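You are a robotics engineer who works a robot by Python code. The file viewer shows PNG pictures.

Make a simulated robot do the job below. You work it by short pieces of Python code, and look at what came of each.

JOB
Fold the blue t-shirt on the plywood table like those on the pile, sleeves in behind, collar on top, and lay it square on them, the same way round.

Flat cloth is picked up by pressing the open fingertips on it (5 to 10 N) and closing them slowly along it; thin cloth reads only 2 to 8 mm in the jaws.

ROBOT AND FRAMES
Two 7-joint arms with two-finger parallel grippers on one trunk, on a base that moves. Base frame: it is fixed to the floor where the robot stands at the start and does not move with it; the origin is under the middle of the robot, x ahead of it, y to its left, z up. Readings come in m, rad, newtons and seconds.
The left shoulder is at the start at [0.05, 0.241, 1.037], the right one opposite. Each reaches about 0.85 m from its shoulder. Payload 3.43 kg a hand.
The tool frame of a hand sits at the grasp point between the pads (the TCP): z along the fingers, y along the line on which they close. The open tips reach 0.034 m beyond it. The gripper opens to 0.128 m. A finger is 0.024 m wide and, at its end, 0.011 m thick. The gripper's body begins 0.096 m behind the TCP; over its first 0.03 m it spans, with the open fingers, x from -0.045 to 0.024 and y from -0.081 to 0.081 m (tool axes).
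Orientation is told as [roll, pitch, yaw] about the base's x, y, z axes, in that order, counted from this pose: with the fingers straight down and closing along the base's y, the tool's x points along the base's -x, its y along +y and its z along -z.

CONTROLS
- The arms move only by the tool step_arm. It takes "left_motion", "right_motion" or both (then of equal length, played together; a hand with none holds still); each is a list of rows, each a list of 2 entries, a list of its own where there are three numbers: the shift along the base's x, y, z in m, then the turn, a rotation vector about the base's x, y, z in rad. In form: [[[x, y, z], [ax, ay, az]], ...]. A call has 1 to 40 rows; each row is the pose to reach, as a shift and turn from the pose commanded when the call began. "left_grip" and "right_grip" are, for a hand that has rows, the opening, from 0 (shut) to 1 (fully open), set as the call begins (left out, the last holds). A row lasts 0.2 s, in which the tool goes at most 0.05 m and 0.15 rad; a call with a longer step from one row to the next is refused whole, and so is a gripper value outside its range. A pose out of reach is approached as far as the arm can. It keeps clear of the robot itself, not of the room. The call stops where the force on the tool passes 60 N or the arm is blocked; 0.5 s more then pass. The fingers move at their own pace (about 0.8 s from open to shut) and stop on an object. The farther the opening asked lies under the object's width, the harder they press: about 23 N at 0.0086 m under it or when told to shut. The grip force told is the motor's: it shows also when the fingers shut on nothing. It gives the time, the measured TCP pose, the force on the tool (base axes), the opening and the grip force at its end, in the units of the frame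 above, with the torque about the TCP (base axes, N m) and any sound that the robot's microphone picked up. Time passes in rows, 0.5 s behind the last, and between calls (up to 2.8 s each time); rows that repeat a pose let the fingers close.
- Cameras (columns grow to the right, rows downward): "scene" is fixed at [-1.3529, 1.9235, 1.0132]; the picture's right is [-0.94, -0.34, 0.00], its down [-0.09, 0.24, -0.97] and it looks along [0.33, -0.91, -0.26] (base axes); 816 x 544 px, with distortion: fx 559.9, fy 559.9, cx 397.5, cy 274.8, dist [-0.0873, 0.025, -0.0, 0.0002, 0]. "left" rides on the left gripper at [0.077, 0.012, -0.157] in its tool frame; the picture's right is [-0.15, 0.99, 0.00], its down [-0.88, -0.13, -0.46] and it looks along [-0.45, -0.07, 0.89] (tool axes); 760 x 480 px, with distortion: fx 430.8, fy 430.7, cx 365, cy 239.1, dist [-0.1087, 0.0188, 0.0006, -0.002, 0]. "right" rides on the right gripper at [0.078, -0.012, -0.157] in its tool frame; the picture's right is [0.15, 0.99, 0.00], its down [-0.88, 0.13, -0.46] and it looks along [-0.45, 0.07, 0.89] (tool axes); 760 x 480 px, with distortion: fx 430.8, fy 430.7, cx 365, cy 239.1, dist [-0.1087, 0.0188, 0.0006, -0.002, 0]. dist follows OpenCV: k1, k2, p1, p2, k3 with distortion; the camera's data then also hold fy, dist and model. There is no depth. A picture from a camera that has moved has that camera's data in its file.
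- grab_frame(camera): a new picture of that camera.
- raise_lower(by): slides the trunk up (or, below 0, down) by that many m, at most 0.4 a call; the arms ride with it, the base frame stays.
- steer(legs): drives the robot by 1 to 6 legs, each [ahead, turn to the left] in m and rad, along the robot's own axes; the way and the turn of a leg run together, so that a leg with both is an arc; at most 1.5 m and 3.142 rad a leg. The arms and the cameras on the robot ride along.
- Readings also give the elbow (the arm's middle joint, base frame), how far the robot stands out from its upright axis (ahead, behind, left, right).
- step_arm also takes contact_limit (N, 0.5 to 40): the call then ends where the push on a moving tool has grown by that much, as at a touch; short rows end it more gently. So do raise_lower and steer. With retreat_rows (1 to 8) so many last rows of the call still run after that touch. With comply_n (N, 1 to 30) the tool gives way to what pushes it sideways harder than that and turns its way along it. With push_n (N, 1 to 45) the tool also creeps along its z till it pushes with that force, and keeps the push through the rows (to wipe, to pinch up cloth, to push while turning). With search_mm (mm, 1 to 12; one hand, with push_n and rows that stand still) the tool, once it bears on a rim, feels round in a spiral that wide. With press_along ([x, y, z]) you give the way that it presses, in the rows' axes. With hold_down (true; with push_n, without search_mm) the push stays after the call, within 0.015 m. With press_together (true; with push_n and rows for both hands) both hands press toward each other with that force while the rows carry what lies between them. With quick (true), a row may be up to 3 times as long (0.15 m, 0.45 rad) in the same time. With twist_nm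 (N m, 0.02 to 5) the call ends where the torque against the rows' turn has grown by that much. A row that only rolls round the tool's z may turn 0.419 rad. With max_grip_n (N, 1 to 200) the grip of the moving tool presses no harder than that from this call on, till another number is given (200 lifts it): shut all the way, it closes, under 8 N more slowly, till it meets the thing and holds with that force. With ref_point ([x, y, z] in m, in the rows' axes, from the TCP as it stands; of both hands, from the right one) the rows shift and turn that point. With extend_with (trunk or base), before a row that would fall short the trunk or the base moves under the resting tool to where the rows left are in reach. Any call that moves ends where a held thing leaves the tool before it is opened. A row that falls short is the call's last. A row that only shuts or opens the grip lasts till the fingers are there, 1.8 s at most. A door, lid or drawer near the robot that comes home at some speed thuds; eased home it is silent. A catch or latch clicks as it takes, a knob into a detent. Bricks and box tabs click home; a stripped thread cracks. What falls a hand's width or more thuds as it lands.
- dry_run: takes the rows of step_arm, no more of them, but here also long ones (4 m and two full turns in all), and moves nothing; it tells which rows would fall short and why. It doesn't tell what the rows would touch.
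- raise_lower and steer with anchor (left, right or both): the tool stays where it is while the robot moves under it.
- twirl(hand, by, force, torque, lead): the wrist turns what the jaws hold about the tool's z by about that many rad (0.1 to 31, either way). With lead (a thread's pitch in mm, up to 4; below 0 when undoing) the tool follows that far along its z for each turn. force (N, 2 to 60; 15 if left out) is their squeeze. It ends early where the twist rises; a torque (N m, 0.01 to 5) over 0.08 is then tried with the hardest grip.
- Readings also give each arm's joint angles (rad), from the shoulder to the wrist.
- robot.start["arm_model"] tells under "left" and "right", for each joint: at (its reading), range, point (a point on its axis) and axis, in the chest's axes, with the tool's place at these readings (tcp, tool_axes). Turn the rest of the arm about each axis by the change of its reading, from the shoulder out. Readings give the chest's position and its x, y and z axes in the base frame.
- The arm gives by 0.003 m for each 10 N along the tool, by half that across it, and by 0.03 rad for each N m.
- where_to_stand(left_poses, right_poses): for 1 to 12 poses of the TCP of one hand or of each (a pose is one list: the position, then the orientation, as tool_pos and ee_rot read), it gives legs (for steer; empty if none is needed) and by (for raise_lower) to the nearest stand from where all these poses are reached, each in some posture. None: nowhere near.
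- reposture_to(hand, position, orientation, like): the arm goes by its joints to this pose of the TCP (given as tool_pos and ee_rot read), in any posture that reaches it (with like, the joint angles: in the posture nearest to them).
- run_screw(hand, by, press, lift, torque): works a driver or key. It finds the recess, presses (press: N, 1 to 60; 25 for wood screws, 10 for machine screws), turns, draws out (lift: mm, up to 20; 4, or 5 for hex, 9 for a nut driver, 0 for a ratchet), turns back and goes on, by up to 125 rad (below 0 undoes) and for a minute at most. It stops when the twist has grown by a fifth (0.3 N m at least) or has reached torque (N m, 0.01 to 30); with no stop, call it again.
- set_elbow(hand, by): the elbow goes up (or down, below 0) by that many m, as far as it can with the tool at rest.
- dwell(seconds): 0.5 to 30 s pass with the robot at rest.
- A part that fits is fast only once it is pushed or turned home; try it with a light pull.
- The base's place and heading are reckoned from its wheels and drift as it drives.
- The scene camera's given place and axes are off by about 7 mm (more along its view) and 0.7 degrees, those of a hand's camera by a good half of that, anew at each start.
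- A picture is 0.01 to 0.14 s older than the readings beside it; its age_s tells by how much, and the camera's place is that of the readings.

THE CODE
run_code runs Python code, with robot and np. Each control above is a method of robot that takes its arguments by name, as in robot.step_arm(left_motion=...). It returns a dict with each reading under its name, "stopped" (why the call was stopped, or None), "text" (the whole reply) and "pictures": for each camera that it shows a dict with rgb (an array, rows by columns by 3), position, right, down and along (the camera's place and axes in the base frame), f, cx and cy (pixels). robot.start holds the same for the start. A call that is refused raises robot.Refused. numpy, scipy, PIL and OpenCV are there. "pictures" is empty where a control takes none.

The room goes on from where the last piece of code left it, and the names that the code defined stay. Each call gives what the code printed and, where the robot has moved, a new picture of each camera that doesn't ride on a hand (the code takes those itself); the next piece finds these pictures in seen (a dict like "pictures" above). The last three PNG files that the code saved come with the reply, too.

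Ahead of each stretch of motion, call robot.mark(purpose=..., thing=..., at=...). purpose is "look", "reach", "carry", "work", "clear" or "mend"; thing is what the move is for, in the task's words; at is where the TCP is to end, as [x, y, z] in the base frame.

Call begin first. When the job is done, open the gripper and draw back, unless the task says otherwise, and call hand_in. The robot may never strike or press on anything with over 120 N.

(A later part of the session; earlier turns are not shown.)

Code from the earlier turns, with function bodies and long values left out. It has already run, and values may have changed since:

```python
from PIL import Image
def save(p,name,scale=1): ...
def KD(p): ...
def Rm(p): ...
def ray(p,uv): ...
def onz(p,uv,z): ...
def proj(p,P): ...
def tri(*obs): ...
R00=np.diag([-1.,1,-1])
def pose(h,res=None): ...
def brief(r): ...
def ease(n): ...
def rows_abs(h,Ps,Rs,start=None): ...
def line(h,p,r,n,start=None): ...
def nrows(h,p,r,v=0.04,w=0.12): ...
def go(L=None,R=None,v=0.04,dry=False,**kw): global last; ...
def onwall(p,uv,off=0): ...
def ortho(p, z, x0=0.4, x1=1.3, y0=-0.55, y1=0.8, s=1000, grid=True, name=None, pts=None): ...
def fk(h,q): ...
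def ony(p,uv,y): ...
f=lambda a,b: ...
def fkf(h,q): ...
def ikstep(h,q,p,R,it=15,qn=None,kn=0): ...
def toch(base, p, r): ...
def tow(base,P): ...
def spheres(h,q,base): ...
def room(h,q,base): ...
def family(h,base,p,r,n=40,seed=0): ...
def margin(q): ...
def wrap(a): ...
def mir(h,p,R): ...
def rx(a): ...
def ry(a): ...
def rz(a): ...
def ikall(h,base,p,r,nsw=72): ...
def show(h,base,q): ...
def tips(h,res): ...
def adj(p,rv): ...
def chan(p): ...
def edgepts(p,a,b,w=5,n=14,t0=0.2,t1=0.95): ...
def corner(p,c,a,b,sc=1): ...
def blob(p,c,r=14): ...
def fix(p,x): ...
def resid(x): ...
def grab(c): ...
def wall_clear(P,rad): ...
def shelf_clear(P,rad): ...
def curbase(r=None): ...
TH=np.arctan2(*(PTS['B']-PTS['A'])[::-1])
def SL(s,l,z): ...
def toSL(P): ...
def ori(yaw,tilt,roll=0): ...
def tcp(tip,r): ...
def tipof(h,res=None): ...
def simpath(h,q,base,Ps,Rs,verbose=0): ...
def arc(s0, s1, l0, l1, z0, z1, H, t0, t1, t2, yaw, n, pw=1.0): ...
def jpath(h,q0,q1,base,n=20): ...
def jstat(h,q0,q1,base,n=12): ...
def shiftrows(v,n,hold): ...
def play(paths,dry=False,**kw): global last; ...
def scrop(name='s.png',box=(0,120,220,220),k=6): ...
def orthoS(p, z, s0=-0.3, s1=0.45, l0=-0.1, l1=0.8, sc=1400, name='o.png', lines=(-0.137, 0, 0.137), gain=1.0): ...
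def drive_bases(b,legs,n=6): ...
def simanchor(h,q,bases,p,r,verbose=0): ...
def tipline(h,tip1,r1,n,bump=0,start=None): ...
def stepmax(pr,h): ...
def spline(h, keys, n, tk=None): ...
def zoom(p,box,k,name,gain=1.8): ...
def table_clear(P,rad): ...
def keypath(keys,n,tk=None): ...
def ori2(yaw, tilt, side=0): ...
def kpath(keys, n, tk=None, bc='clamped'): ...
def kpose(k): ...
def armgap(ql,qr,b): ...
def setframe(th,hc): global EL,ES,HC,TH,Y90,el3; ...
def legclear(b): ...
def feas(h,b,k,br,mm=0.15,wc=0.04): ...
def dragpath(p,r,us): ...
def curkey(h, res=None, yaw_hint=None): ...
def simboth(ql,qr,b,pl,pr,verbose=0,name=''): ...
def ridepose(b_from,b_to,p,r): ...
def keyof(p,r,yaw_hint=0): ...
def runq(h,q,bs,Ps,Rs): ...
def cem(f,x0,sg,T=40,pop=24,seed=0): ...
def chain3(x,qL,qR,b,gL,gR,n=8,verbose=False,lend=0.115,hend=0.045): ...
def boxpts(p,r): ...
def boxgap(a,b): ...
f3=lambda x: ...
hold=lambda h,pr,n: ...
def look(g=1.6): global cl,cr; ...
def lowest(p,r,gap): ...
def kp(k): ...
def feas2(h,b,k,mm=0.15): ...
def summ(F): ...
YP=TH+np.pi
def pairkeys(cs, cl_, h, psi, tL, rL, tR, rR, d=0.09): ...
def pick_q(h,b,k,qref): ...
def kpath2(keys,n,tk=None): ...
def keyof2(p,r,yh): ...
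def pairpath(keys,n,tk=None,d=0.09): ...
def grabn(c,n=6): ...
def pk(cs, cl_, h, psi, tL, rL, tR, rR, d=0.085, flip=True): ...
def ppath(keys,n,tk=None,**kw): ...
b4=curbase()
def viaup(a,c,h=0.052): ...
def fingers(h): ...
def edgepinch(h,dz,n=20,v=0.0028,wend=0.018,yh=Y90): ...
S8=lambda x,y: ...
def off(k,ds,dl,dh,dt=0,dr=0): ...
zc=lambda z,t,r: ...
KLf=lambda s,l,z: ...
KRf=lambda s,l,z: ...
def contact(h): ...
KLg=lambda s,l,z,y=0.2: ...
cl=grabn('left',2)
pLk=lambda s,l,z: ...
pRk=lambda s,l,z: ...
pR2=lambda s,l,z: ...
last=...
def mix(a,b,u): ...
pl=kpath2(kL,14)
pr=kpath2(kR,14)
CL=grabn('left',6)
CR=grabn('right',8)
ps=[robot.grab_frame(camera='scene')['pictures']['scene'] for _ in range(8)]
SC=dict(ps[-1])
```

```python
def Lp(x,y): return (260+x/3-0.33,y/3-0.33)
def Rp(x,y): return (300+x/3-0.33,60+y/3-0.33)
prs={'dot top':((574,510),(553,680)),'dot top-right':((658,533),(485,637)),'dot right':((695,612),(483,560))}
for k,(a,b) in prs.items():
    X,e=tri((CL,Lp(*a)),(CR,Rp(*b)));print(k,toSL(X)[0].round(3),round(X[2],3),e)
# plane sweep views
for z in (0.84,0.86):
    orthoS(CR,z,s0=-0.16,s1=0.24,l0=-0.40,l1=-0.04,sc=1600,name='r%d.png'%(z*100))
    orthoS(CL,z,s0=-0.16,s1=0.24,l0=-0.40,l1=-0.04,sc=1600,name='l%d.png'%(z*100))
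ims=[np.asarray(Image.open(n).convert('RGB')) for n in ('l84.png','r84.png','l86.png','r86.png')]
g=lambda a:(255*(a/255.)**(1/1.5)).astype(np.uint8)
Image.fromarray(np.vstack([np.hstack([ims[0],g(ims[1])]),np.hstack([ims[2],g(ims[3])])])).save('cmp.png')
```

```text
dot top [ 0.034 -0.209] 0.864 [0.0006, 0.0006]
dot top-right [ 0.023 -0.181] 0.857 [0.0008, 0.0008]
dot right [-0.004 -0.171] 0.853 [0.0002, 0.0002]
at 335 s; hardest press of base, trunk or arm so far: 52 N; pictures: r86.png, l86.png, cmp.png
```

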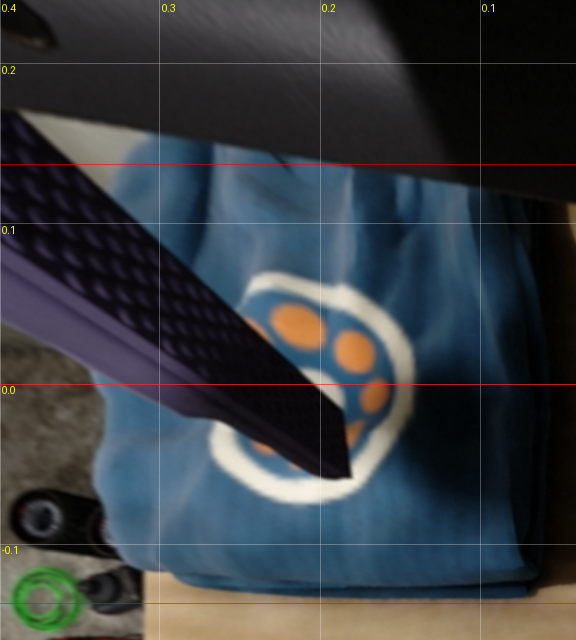

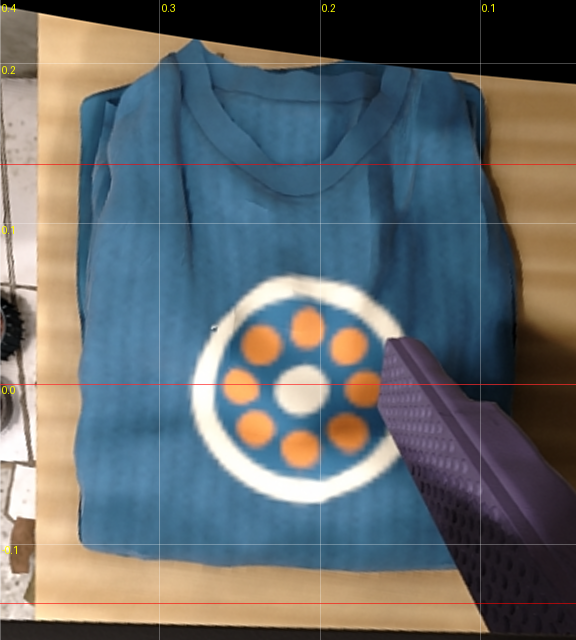

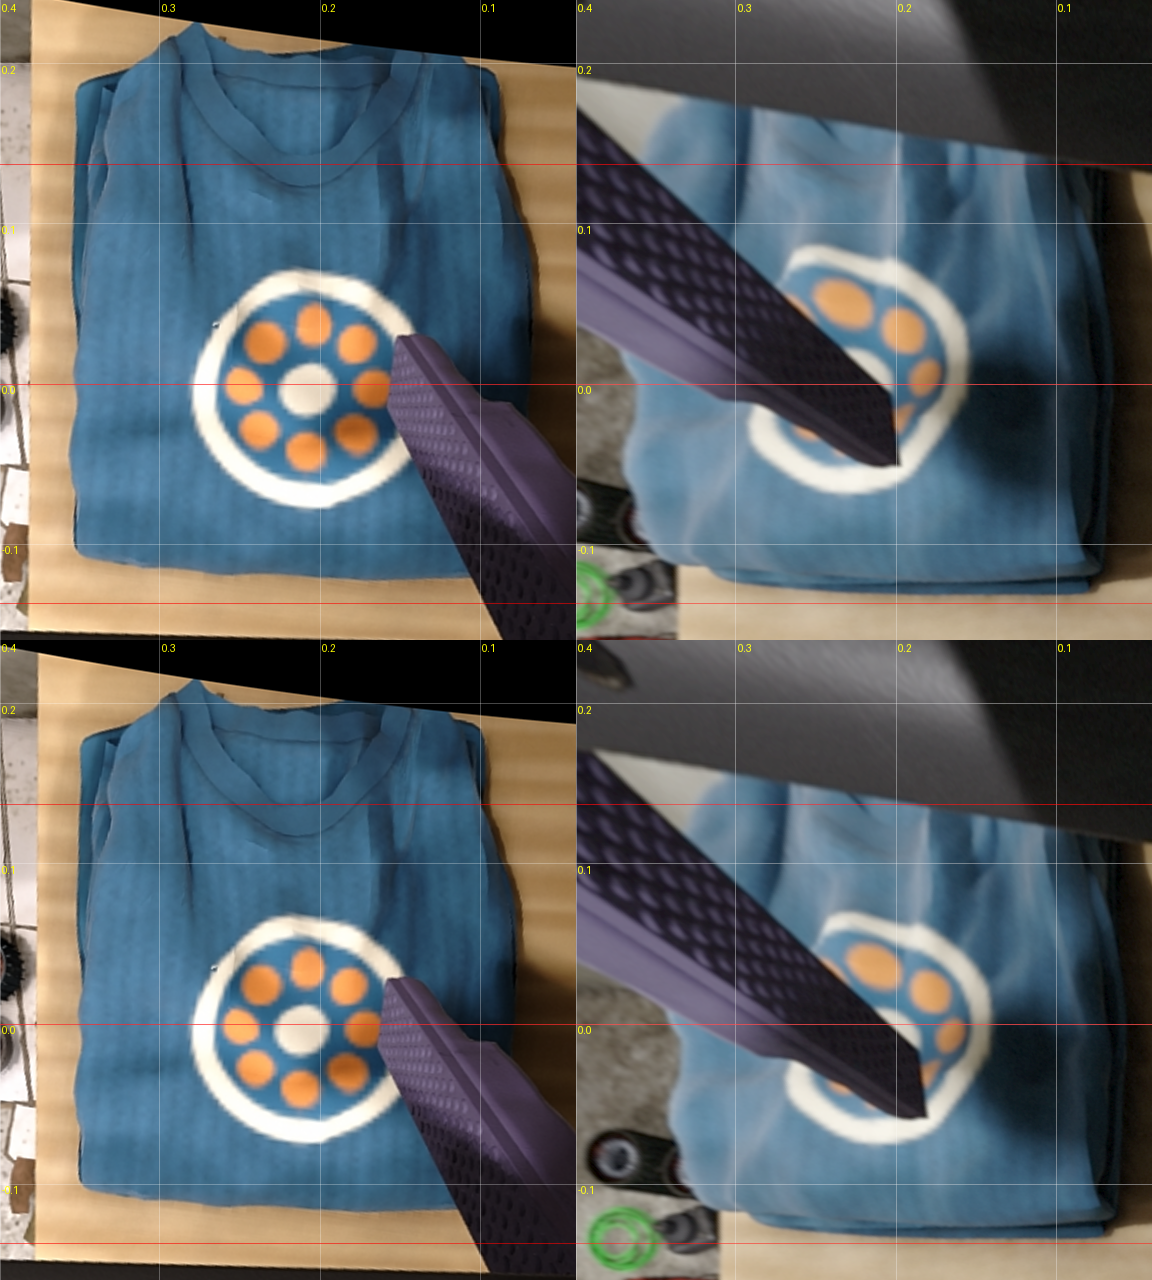

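```python
qL=np.array(last['left_joint angles']);qR=np.array(last['right_joint angles'])
cL=keyof2(*pose('left'),YP); cR=keyof2(*pose('right'),TH)
def tipsSL(k,gap):
    p,r=kp(k);R=r.as_matrix()@R00
    return [ (toSL(p+R@[0,sg*(gap/2+0.005),0.034])[0].round(3),round((p+R@[0,sg*(gap/2+0.005),0.034])[2],3)) for sg in(-1,1)]
for dy in (-0.75,-0.6):
  for tl in (-0.3,-0.15):
    tL=(0.083,-0.265,zc(0.836,abs(tl),0),tl,YP+dy,0.0); tR=pR2(0.055,-0.115,0.836)
    print(dy,tl,tipsSL(tL,0.095))
    pl=kpath2([cL,tuple(np.array(mix(cL,tL,0.6))),off(tL,0,0,0.045)],12);pr=kpath2([cR,tuple(np.array(mix(cR,tR,0.55))+[0,0,0.02,0,0,0]),off(tR,0,0,0.045)],12)
    a,b=simboth(qL,qR,b4,pl,pr,name='in')
    pl2=kpath2([off(tL,0,0,0.045),tL],6);pr2=kpath2([off(tR,0,0,0.045),tR],6)
    simboth(a,b,b4,pl2,pr2,name='down')
```

```text
-0.75 -0.3 [(array([ 0.119, -0.303]), np.float64(0.84)), (array([ 0.047, -0.227]), np.float64(0.84))]
== in steps [(np.float64(0.033), 0.102), (np.float64(0.025), 0.062)]
left maxerr 0.0089 minmargin 0.00 wall 0.715 shelf 0.218 table 0.146
right maxerr 0.0000 minmargin 0.33 wall 0.297 shelf 0.247 table 0.145
   armgap (np.float64(0.077), (8, 8)) at 11 q6R -1.68 q2 0.07 0.04
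== down steps [(np.float64(0.011), 0.0), (np.float64(0.011), 0.0)]
left maxerr 0.0175 minmargin 0.00 wall 0.715 shelf 0.265 table 0.101
right maxerr 0.0000 minmargin 0.43 wall 0.297 shelf 0.264 table 0.100
   armgap (np.float64(0.073), (8, 8)) at 4 q6R -1.29 q2 0.07 0.03
-0.75 -0.15 [(array([ 0.119, -0.303]), np.float64(0.838)), (array([ 0.047, -0.227]), np.float64(0.838))]
== in steps [(np.float64(0.033), 0.108), (np.float64(0.025), 0.062)]
left maxerr 0.0225 minmargin 0.00 wall 0.715 shelf 0.216 table 0.147
right maxerr 0.0000 minmargin 0.33 wall 0.297 shelf 0.247 table 0.145
   armgap (np.float64(0.056), (8, 8)) at 11 q6R -1.68 q2 0.01 0.04
== down steps [(np.float64(0.011), 0.0), (np.float64(0.011), 0.0)]
left maxerr 0.0287 minmargin 0.00 wall 0.715 shelf 0.246 table 0.102
right maxerr 0.0000 minmargin 0.43 wall 0.297 shelf 0.264 table 0.100
   armgap (np.float64(0.053), (8, 8)) at 5 q6R -1.29 q2 0.01 0.03
-0.6 -0.3 [(array([ 0.113, -0.308]), np.float64(0.84)), (array([ 0.053, -0.222]), np.float64(0.84))]
== in steps [(np.float64(0.033), 0.082), (np.float64(0.025), 0.062)]
left maxerr 0.0000 minmargin 0.31 wall 0.715 shelf 0.218 table 0.146
right maxerr 0.0000 minmargin 0.33 wall 0.297 shelf 0.247 table 0.145
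   armgap (np.float64(0.071), (8, 8)) at 11 q6R -1.68 q2 0.22 0.04
== down steps [(np.float64(0.011), 0.0), (np.float64(0.011), 0.0)]
left maxerr 0.0304 minmargin 0.00 wall 0.715 shelf 0.263 table 0.104
right maxerr 0.0000 minmargin 0.43 wall 0.297 shelf 0.264 table 0.100
   armgap (np.float64(0.055), (8, 8)) at 5 q6R -1.29 q2 0.03 0.03
-0.6 -0.15 [(array([ 0.113, -0.308]), np.float64(0.838)), (array([ 0.053, -0.222]), np.float64(0.838))]
== in steps [(np.float64(0.033), 0.09), (np.float64(0.025), 0.062)]
left maxerr 0.0185 minmargin 0.05 wall 0.715 shelf 0.216 table 0.147
right maxerr 0.0000 minmargin 0.33 wall 0.297 shelf 0.247 table 0.145
   armgap (np.float64(0.05), (8, 8)) at 11 q6R -1.68 q2 0.04 0.04
== down steps [(np.float64(0.011), 0.0), (np.float64(0.011), 0.0)]
left maxerr 0.0246 minmargin 0.05 wall 0.715 shelf 0.245 table 0.102
right maxerr 0.0000 minmargin 0.43 wall 0.297 shelf 0.264 table 0.100
   armgap (np.float64(0.047), (8, 8)) at 5 q6R -1.29 q2 0.03 0.03
at 335 s; hardest press of base, trunk or arm so far: 52 N; pictures: none, as the robot has not moved
```

```python
for dy in (-0.65,-0.45):
  for tl in (-0.45,-0.6):
    tL=(0.08,-0.265,zc(0.836,abs(tl),0),tl,YP+dy,0.0); tR=pR2(0.055,-0.115,0.836)
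    print(dy,tl,tipsSL(tL,0.085))
    pl=kpath2([cL,tuple(np.array(mix(cL,tL,0.42))),off(tL,0,0,0.045)],12);pr=kpath2([cR,tuple(np.array(mix(cR,tR,0.5))+[0,0,0.025,0,0,0]),off(tR,0,0,0.045)],12)
    a,b=simboth(qL,qR,b4,pl,pr,name='in')
    pl2=kpath2([off(tL,0,0,0.045),tL],6);pr2=kpath2([off(tR,0,0,0.045),tR],6)
    simboth(a,b,b4,pl2,pr2,name='down'); print('boxgap',boxgap(kp(tL),kp(tR)))
    play({'left':(pl[0]+pl2[0],pl[1]+pl2[1]),'right':(pr[0]+pr2[0],pr[1]+pr2[1])},dry=True)
```

```text
-0.65 -0.45 [(array([ 0.109, -0.303]), np.float64(0.841)), (array([ 0.051, -0.227]), np.float64(0.841))]
== in steps [(np.float64(0.025), 0.084), (np.float64(0.024), 0.06)]
left maxerr 0.0000 minmargin 0.52 wall 0.715 shelf 0.219 table 0.143
right maxerr 0.0000 minmargin 0.33 wall 0.297 shelf 0.246 table 0.145
   armgap (np.float64(0.088), (8, 8)) at 11 q6R -1.68 q2 0.38 0.04
== down steps [(np.float64(0.011), 0.0), (np.float64(0.011), 0.0)]
left maxerr 0.0000 minmargin 0.39 wall 0.715 shelf 0.290 table 0.098
right maxerr 0.0000 minmargin 0.43 wall 0.297 shelf 0.264 table 0.100
   armgap (np.float64(0.088), (8, 8)) at 0 q6R -1.29 q2 0.32 0.03
boxgap 0.0707
every row is in reach
-0.65 -0.6 [(array([ 0.109, -0.303]), np.float64(0.843)), (array([ 0.051, -0.227]), np.float64(0.843))]
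== in steps [(np.float64(0.025), 0.086), (np.float64(0.024), 0.06)]
left maxerr 0.0000 minmargin 0.59 wall 0.715 shelf 0.219 table 0.137
right maxerr 0.0000 minmargin 0.33 wall 0.297 shelf 0.246 table 0.145
   armgap (np.float64(0.103), (8, 8)) at 9 q6R -1.68 q2 0.48 0.04
== down steps [(np.float64(0.011), 0.0), (np.float64(0.011), 0.0)]
left maxerr 0.0000 minmargin 0.50 wall 0.715 shelf 0.306 table 0.092
right maxerr 0.0000 minmargin 0.43 wall 0.297 shelf 0.264 table 0.100
   armgap (np.float64(0.103), (8, 8)) at 0 q6R -1.29 q2 0.42 0.03
boxgap 0.0867
every row is in reach
-0.45 -0.45 [(array([ 0.101, -0.308]), np.float64(0.841)), (array([ 0.059, -0.222]), np.float64(0.841))]
== in steps [(np.float64(0.025), 0.058), (np.float64(0.024), 0.06)]
left maxerr 0.0000 minmargin 0.59 wall 0.715 shelf 0.219 table 0.143
right maxerr 0.0000 minmargin 0.33 wall 0.297 shelf 0.246 table 0.145
   armgap (np.float64(0.07), (8, 8)) at 11 q6R -1.68 q2 0.49 0.04
== down steps [(np.float64(0.011), 0.0), (np.float64(0.011), 0.0)]
left maxerr 0.0000 minmargin 0.70 wall 0.715 shelf 0.291 table 0.098
right maxerr 0.0000 minmargin 0.43 wall 0.297 shelf 0.264 table 0.100
   armgap (np.float64(0.07), (8, 8)) at 0 q6R -1.29 q2 0.45 0.03
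boxgap 0.0551
every row is in reach
-0.45 -0.6 [(array([ 0.101, -0.308]), np.float64(0.843)), (array([ 0.059, -0.222]), np.float64(0.843))]
== in steps [(np.float64(0.025), 0.061), (np.float64(0.024), 0.06)]
left maxerr 0.0000 minmargin 0.59 wall 0.715 shelf 0.219 table 0.137
right maxerr 0.0000 minmargin 0.33 wall 0.297 shelf 0.246 table 0.145
   armgap (np.float64(0.082), (8, 8)) at 11 q6R -1.68 q2 0.6 0.04
== down steps [(np.float64(0.011), 0.0), (np.float64(0.011), 0.0)]
left maxerr 0.0000 minmargin 0.83 wall 0.715 shelf 0.308 table 0.092
right maxerr 0.0000 minmargin 0.43 wall 0.297 shelf 0.264 table 0.100
   armgap (np.float64(0.082), (8, 8)) at 0 q6R -1.29 q2 0.56 0.03
boxgap 0.0687
every row is in reach
at 335 s; hardest press of base, trunk or arm so far: 52 N; pictures: scene
```

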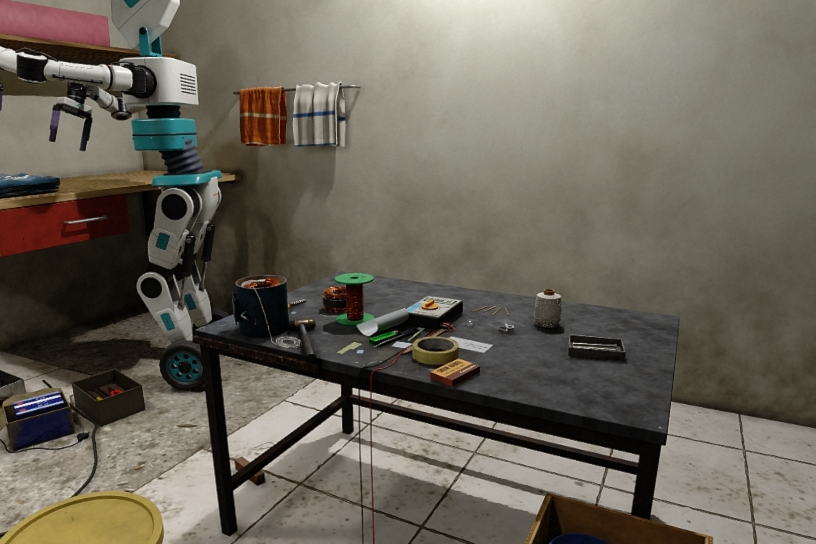

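```python
tL=(0.08,-0.265,zc(0.832,0.45,0),-0.45,YP-0.65,0.0); tR=pR2(0.055,-0.115,0.831)
uL=off(tL,0,0,0.048);uR=off(tR,0,0,0.048)
pl=kpath2([cL,tuple(np.array(mix(cL,tL,0.42))),uL],11);pr=kpath2([cR,tuple(np.array(mix(cR,tR,0.5))+[0,0,0.025,0,0,0]),uR],11)
print(stepmax(pl,'left'),stepmax(pr,'right'))
robot.mark(purpose='reach',thing='blue t-shirt on the pile',at=[float(x) for x in kp(uL)[0]])
play({'left':pl,'right':pr},left_grip=0.085/0.128,right_grip=0.02)
if last['stopped'] is None:
    robot.mark(purpose='work',thing='blue t-shirt on the pile (pat flat)',at=[float(x) for x in kp(tL)[0]])
    pl2=kpath2([uL,tL],8);pr2=kpath2([uR,tR],8)
    play({'left':pl2,'right':pr2},contact_limit=8)
look(1.6)
scrop('s.png',(0,140,100,205),12)
```

```text
(np.float64(0.028), 0.092) (np.float64(0.026), 0.066)
t 337.9 stopped None
  left [0.8165 0.5681 0.9152] [0.007 0.456 2.363] F [-2.9, 0.9, 1.4] gap 0.0853 gf 0.0 elb [0.456, 0.56, 1.148]
  right [0.7733 0.4016 0.9166] [ 0.204 -0.396  0.319] F [1.0, 0.5, 0.4] gap 0.003 gf 0.1 elb [0.6721, 0.029, 1.119]
   left joints allow a turn about the tool's z of: [1.92, -4.014] | right joints allow a turn about the tool's z of: [2.094, -4.363] | trunk travel left (down, up): [-0.369, 0.033] | robot x, y, heading: [0.2599, 0.1185, 0.374] | stands out: [0.74, 0.28, 0.4, 0.3] | chest position: [0.2611, 0.1196, 1.1975] | hardest press of base, trunk or arm so far: 52 N | stops so far: 2
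   left tip [ 0.0796 -0.2644] 0.8847 [1.388, 0.386, -1.33, 0.557, -1.408, 1.283, -1.063]
   right tip [ 0.0544 -0.1149] 0.8859 [1.306, 0.037, -1.401, 1.227, 0.97, -1.295, 1.203]
t 340.4 stopped None
  left [0.8176 0.5674 0.8734] [-0.007  0.452  2.365] F [-1.9, 0.7, 8.1] gap 0.0853 gf 0.0 elb [0.462, 0.546, 1.13]
  right [0.7738 0.4013 0.8706] [ 0.199 -0.401  0.323] F [1.3, -0.5, 6.3] gap 0.0029 gf 0.1 elb [0.665, 0.031, 1.1]
   left joints allow a turn about the tool's z of: [1.745, -4.189] | right joints allow a turn about the tool's z of: [2.269, -4.363] | trunk travel left (down, up): [-0.369, 0.033] | robot x, y, heading: [0.2599, 0.1185, 0.374] | stands out: [0.74, 0.28, 0.38, 0.3] | chest position: [0.2602, 0.1188, 1.1978] | hardest press of base, trunk or arm so far: 52 N | stops so far: 2
   left tip [ 0.081  -0.2643] 0.8428 [1.326, 0.335, -1.328, 0.464, -1.41, 1.215, -1.129]
   right tip [ 0.0551 -0.1146] 0.8399 [1.243, 0.023, -1.459, 1.169, 0.925, -1.204, 1.204]
at 343 s; hardest press of base, trunk or arm so far: 52 N; pictures: scene, a.png, s.png
```

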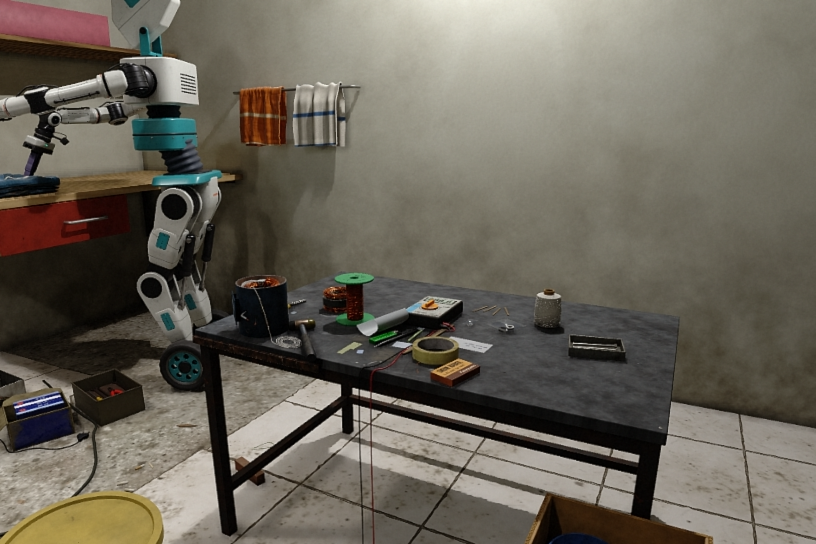

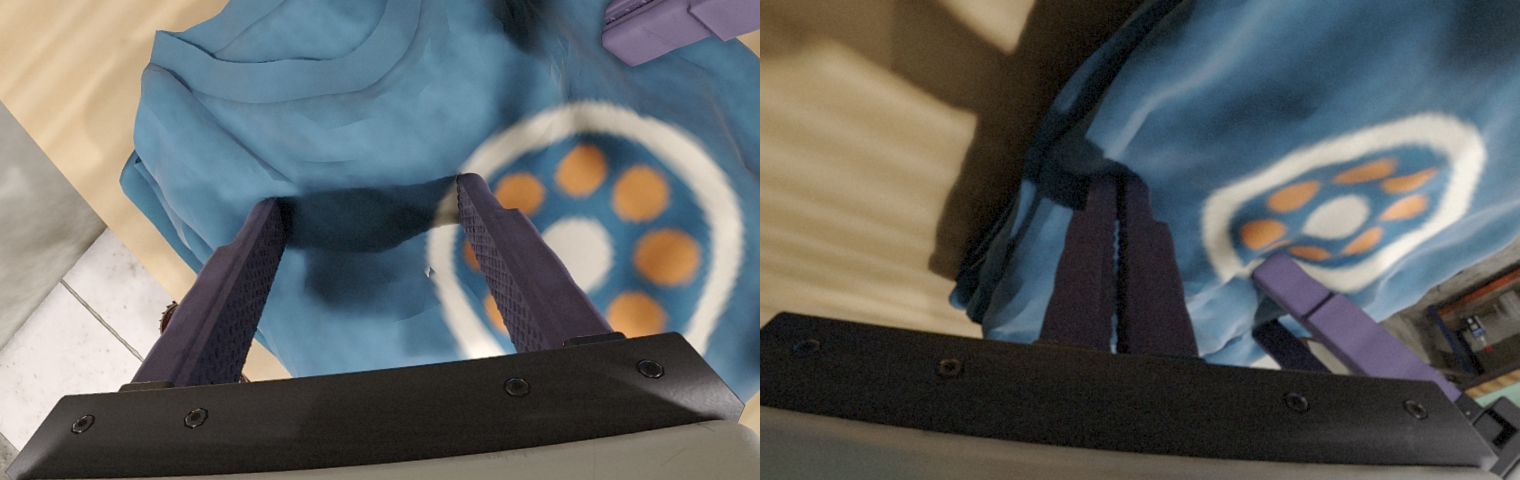

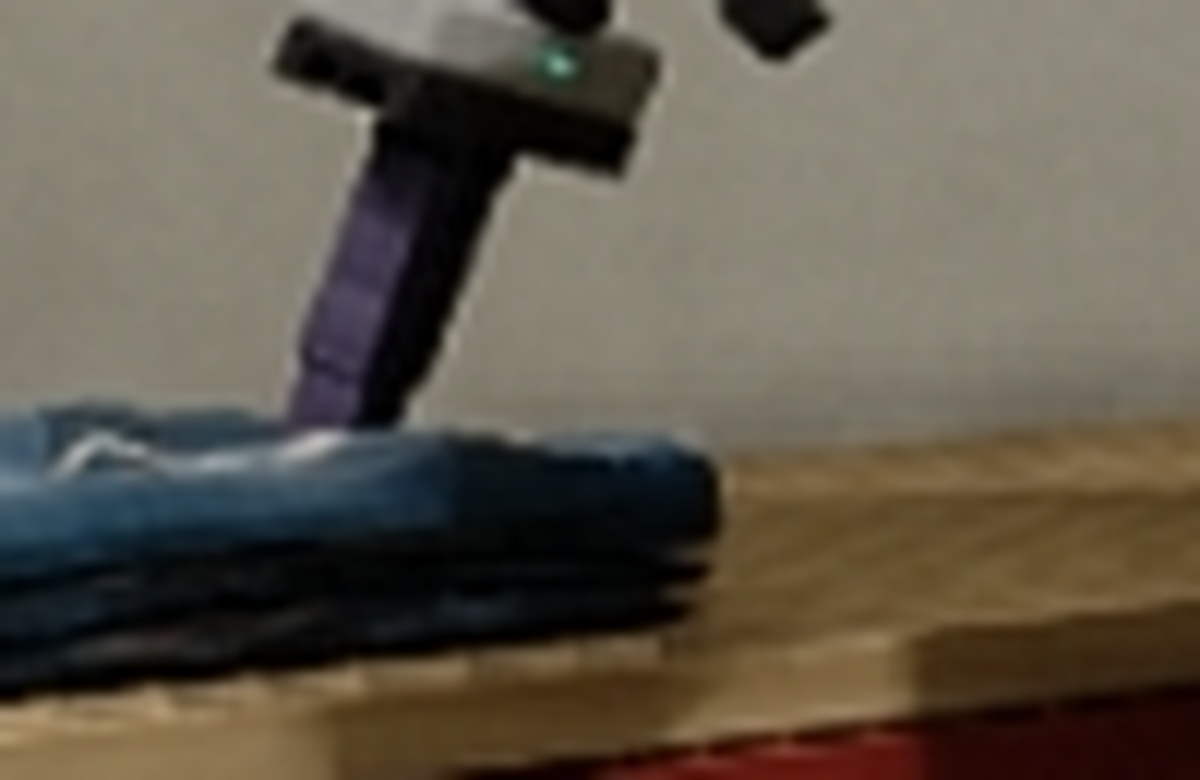

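```python
qL=np.array(last['left_joint angles']);qR=np.array(last['right_joint angles'])
cL=keyof2(*pose('left'),YP); cR=keyof2(*pose('right'),TH)
vL=(0.015,-0.30,0.28,-0.42,YP,0.05); vR=(-0.07,0.0,0.18,0.05,TH+0.1,0.3)
kL=[cL,off(cL,0,0,0.05),tuple(np.array(mix(cL,vL,0.55))+[0,0,0.03,0,0,0]),vL]
kR=[cR,off(cR,0,0,0.05),tuple(np.array(mix(cR,vR,0.5))+[0,0,0.04,0,0,0]),vR]
pl=kpath2(kL,15);pr=kpath2(kR,15)
print(stepmax(pl,'left'),stepmax(pr,'right'))
simboth(qL,qR,b4,pl,pr,name='lift')
a={h+'_motion':rows_abs(h,*p) for h,p in (('left',pl),('right',pr))}
t=robot.dry_run(**a)['text'];print(t)
if 'every row is in reach' in t and stepmax(pl,'left')[1]<0.15:
    robot.mark(purpose='clear',thing='blue t-shirt on the pile',at=[float(x) for x in pl[0][-1]])
    play({'left':(pl[0][:5],pl[1][:5]),'right':(pr[0][:5],pr[1][:5])})
    play({'left':(pl[0][5:],pl[1][5:]),'right':(pr[0][5:],pr[1][5:])},left_grip=1.0,right_grip=1.0)
    look(1.6)
    orthoS(cl,0.85,s0=-0.2,s1=0.3,l0=-0.45,l1=0.0,sc=1600,name='o.png')
    scrop('s.png',(0,140,100,205),12)
```

```text
(np.float64(0.026), 0.087) (np.float64(0.025), 0.069)
== lift steps [(np.float64(0.026), 0.087), (np.float64(0.025), 0.069)]
left maxerr 0.0000 minmargin 0.42 wall 0.715 shelf 0.197 table 0.102
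right maxerr 0.0000 minmargin 0.32 wall 0.297 shelf 0.235 table 0.100
   armgap (np.float64(0.085), (8, 8)) at 2 q6R -1.68 q2 0.32 0.03
every row is in reach
t 345.7 stopped None
  left [0.8172 0.5683 0.9181] [-0.005  0.447  2.361] F [-0.2, 0.6, 0.7] gap 0.0853 gf 0.0 elb [0.454, 0.562, 1.15]
  right [0.7743 0.4009 0.9182] [ 0.199 -0.403  0.33 ] F [1.9, -1.0, 0.5] gap 0.003 gf 0.0 elb [0.673, 0.028, 1.12]
   left joints allow a turn about the tool's z of: [1.92, -4.014] | right joints allow a turn about the tool's z of: [2.094, -4.363] | trunk travel left (down, up): [-0.369, 0.033] | robot x, y, heading: [0.2599, 0.1185, 0.374] | stands out: [0.74, 0.28, 0.4, 0.3] | chest position: [0.2614, 0.1195, 1.1976] | hardest press of base, trunk or arm so far: 52 N | stops so far: 2
   left tip [ 0.0803 -0.2652] 0.8874 [1.391, 0.394, -1.337, 0.583, -1.419, 1.278, -1.04]
   right tip [ 0.0557 -0.1143] 0.8875 [1.307, 0.04, -1.403, 1.232, 0.967, -1.295, 1.196]
t 348.1 stopped None
  left [0.7541 0.6044 1.1115] [0.047 0.421 3.016] F [0.3, 0.5, 0.3] gap 0.1281 gf 0.1 elb [0.373, 0.63, 1.237]
  right [0.6434 0.3043 1.0138] [ 0.299 -0.051 -0.026] F [-0.4, -0.7, 0.4] gap 0.1281 gf 0.1 elb [0.693, -0.037, 1.127]
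   left joints allow a turn about the tool's z of: [2.967, -2.967] | right joints allow a turn about the tool's z of: [1.222, -4.887] | trunk travel left (down, up): [-0.369, 0.033] | robot x, y, heading: [0.2599, 0.1185, 0.374] | stands out: [0.69, 0.28, 0.5, 0.36] | chest position: [0.2613, 0.1197, 1.1973] | hardest press of base, trunk or arm so far: 52 N | stops so far: 2
   left tip [ 0.0153 -0.3003] 1.0805 [1.719, 0.74, -1.386, 1.18, -1.51, 1.457, -0.051]
   right tip [-0.0703 -0.0005] 0.9814 [1.311, 0.257, -1.155, 1.843, 1.264, -1.695, 1.852]
at 348 s; hardest press of base, trunk or arm so far: 52 N; pictures: scene, a.png, o.png, s.png
```

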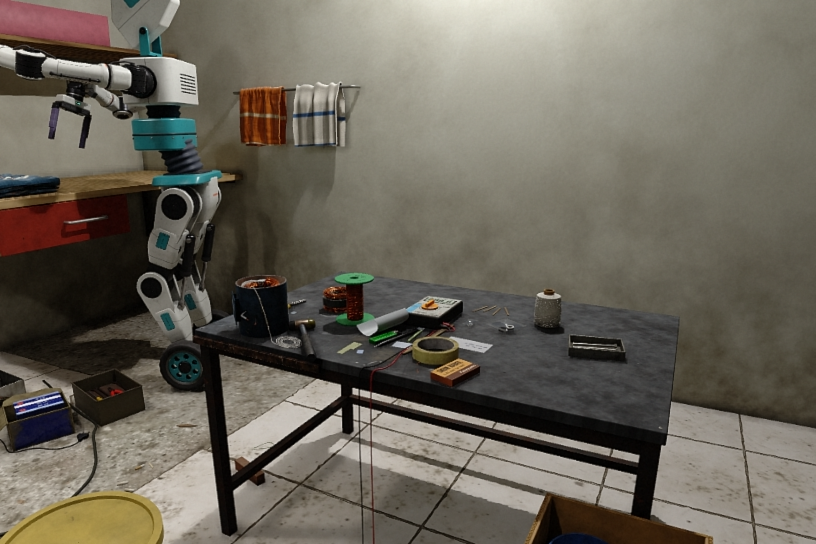

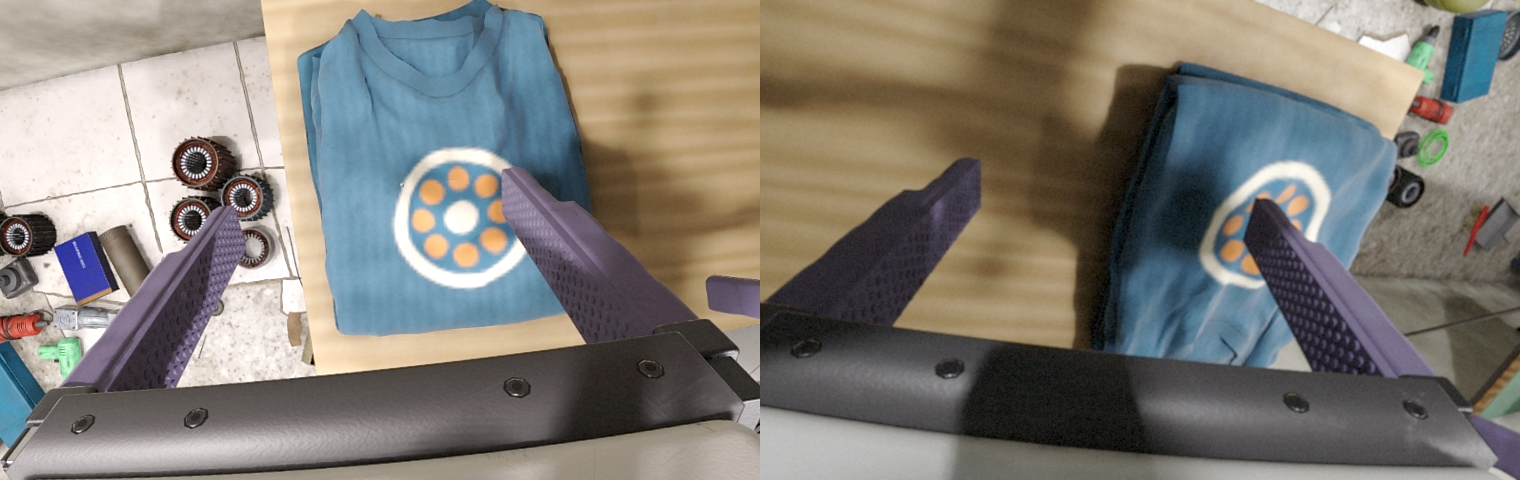

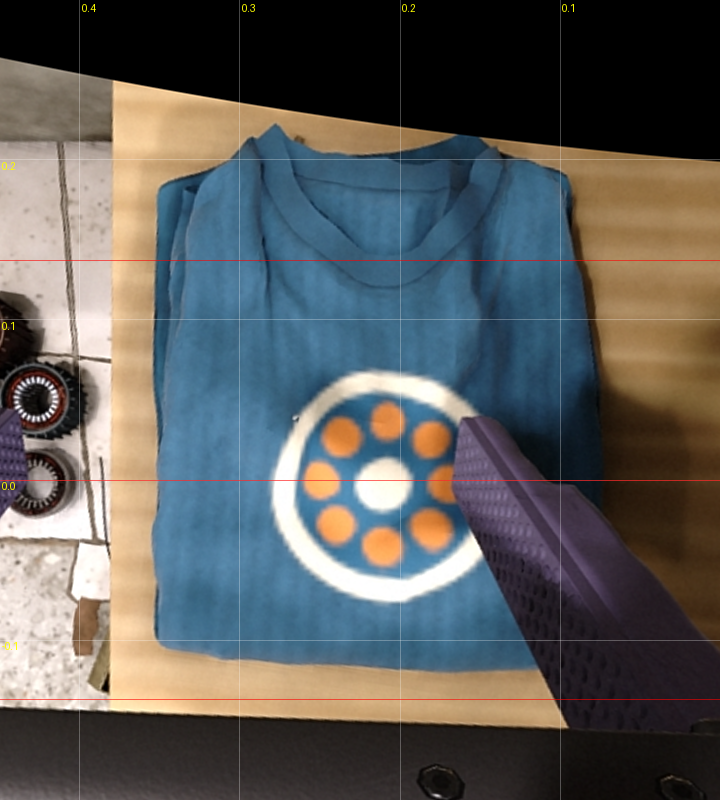

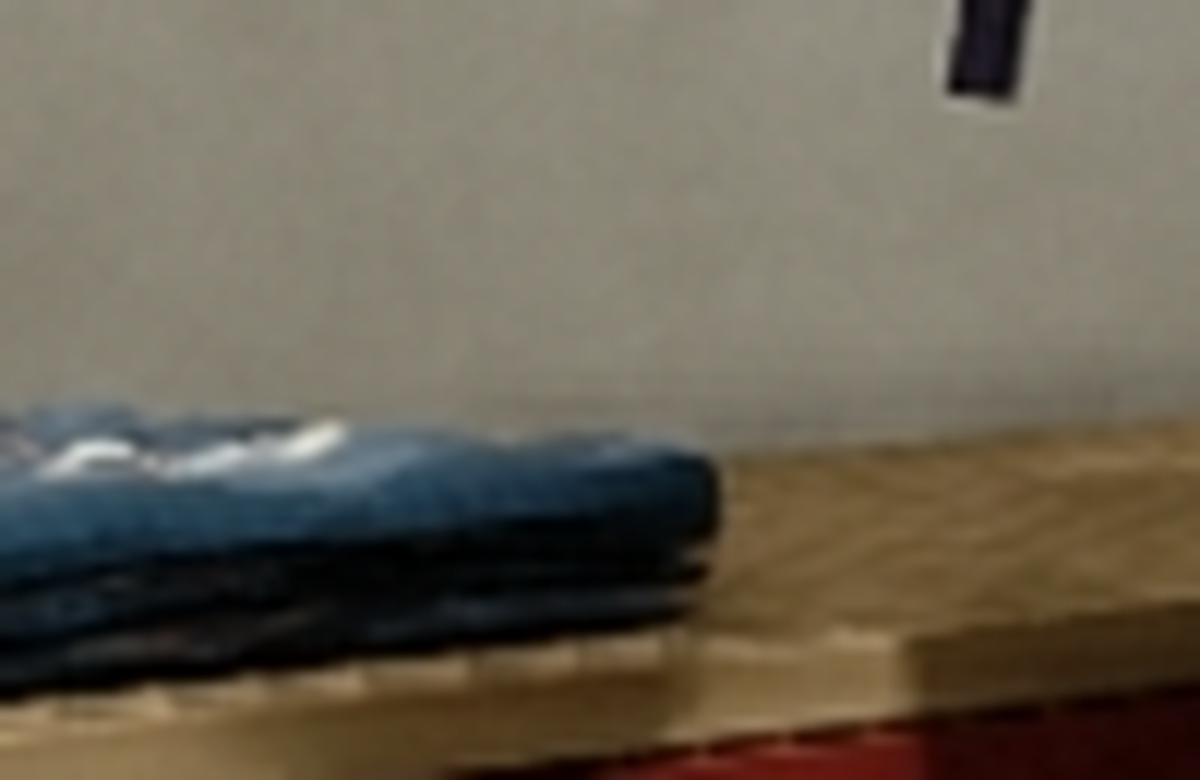

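```python
s0=np.asarray(robot.start['pictures']['scene']['rgb']);s1=np.asarray(robot.grab_frame(camera='scene')['pictures']['scene']['rgb'])
import cv2
d=np.abs(cv2.GaussianBlur(s0.astype(np.float32),(0,0),1.2)-cv2.GaussianBlur(s1.astype(np.float32),(0,0),1.2)).max(2)
D=np.repeat(np.clip(d*5,0,255).astype(np.uint8)[...,None],3,2)
Image.fromarray(np.vstack([np.hstack([s0,s1]),np.hstack([D,np.zeros_like(D)])])).save('diff.png')
CL=grabn('left',6);CR=grabn('right',8)
zoom(CL,(270,0,630,360),3,'l.png',1.6)
zoom(CR,(300,40,660,380),3,'r.png',2.2)
```

```text
at 348 s; hardest press of base, trunk or arm so far: 52 N; pictures: diff.png, l.png, r.png
```

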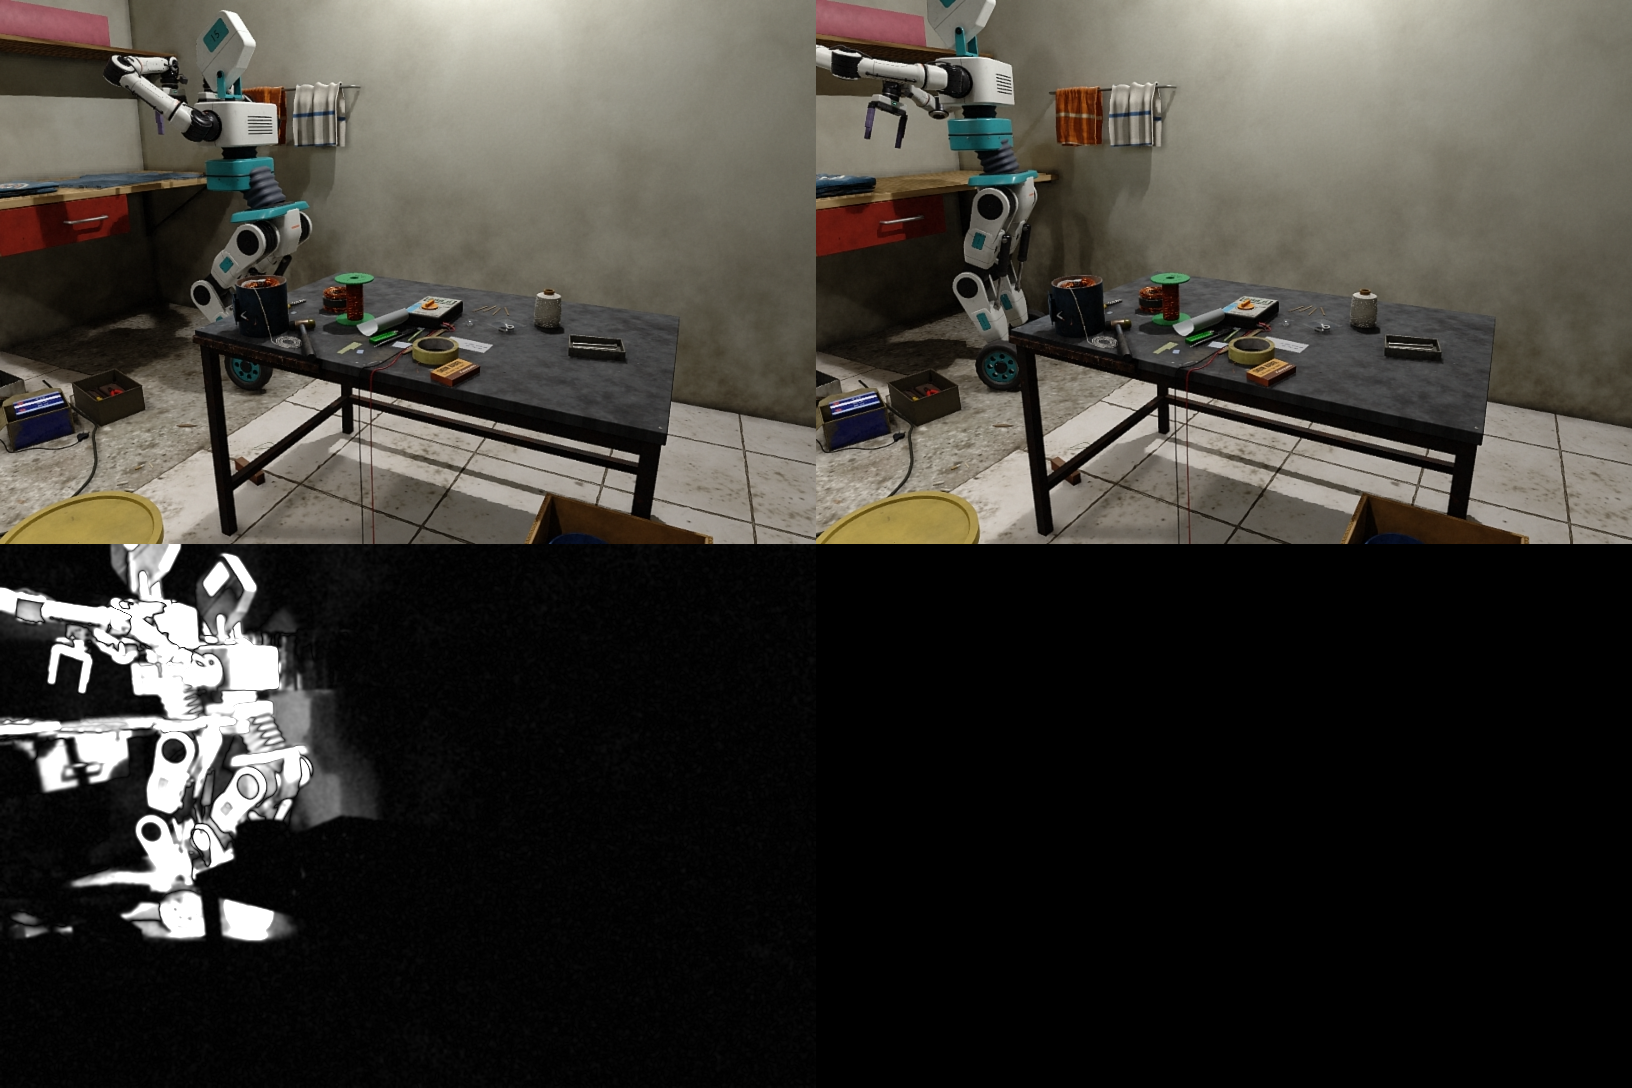

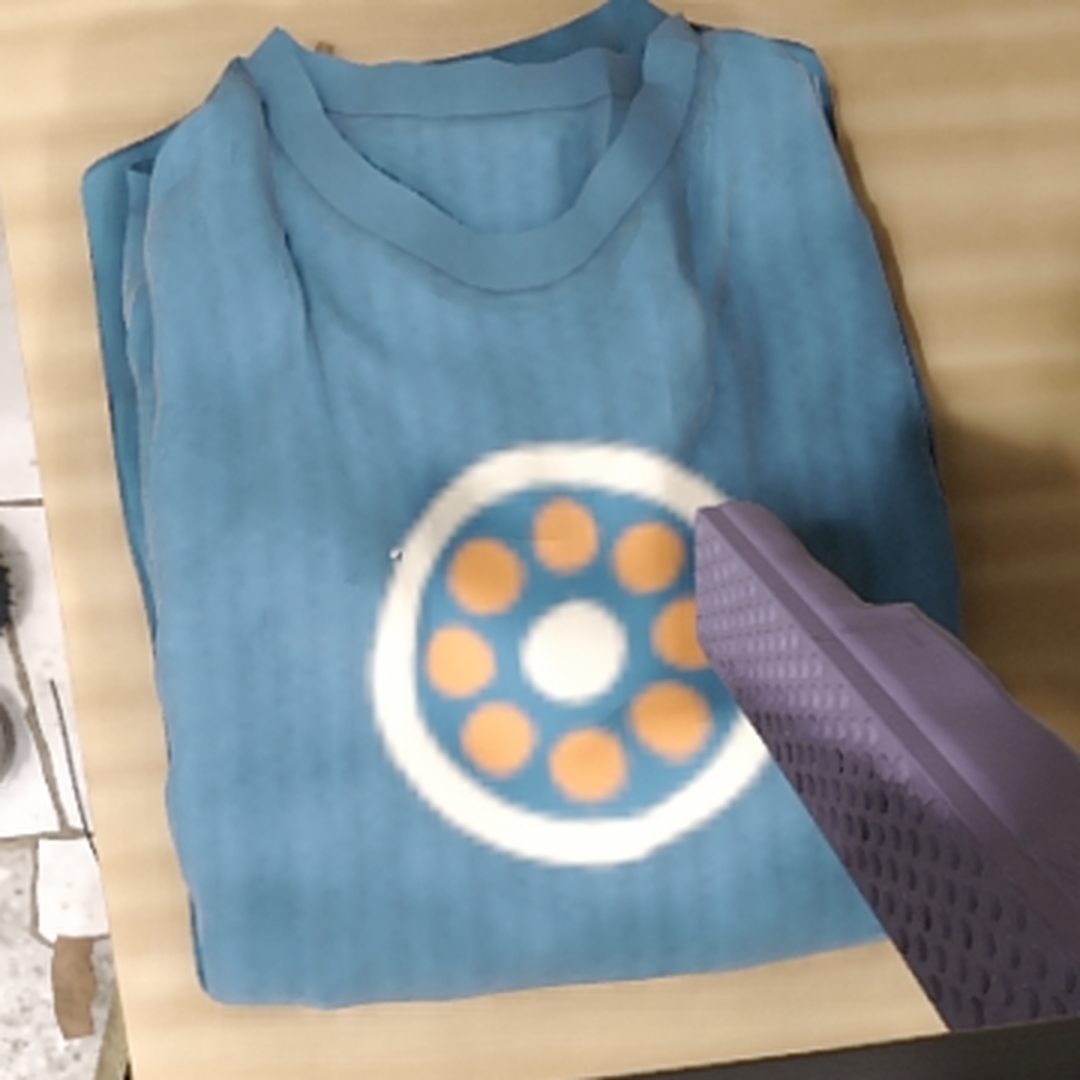

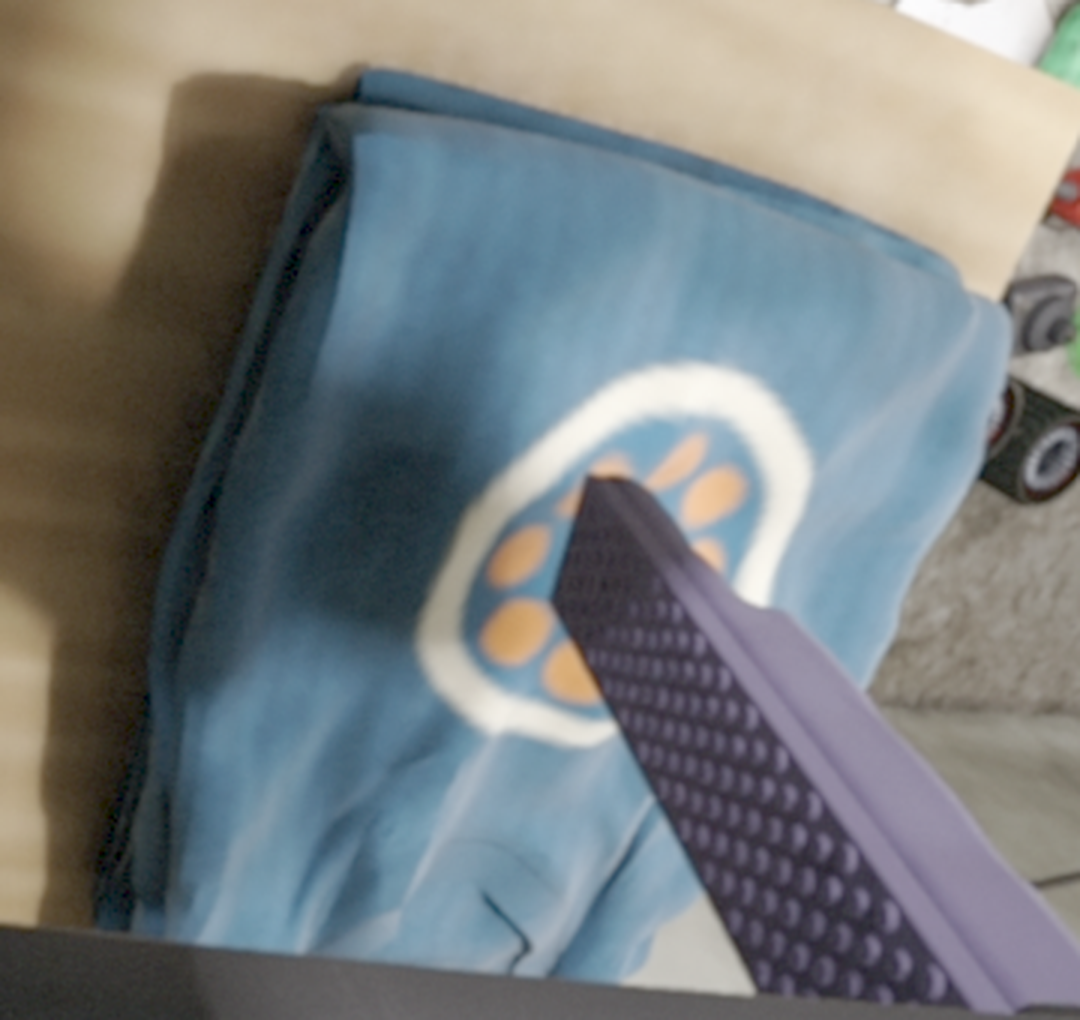

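Request:
hand_in()

```text
Handed in.
```

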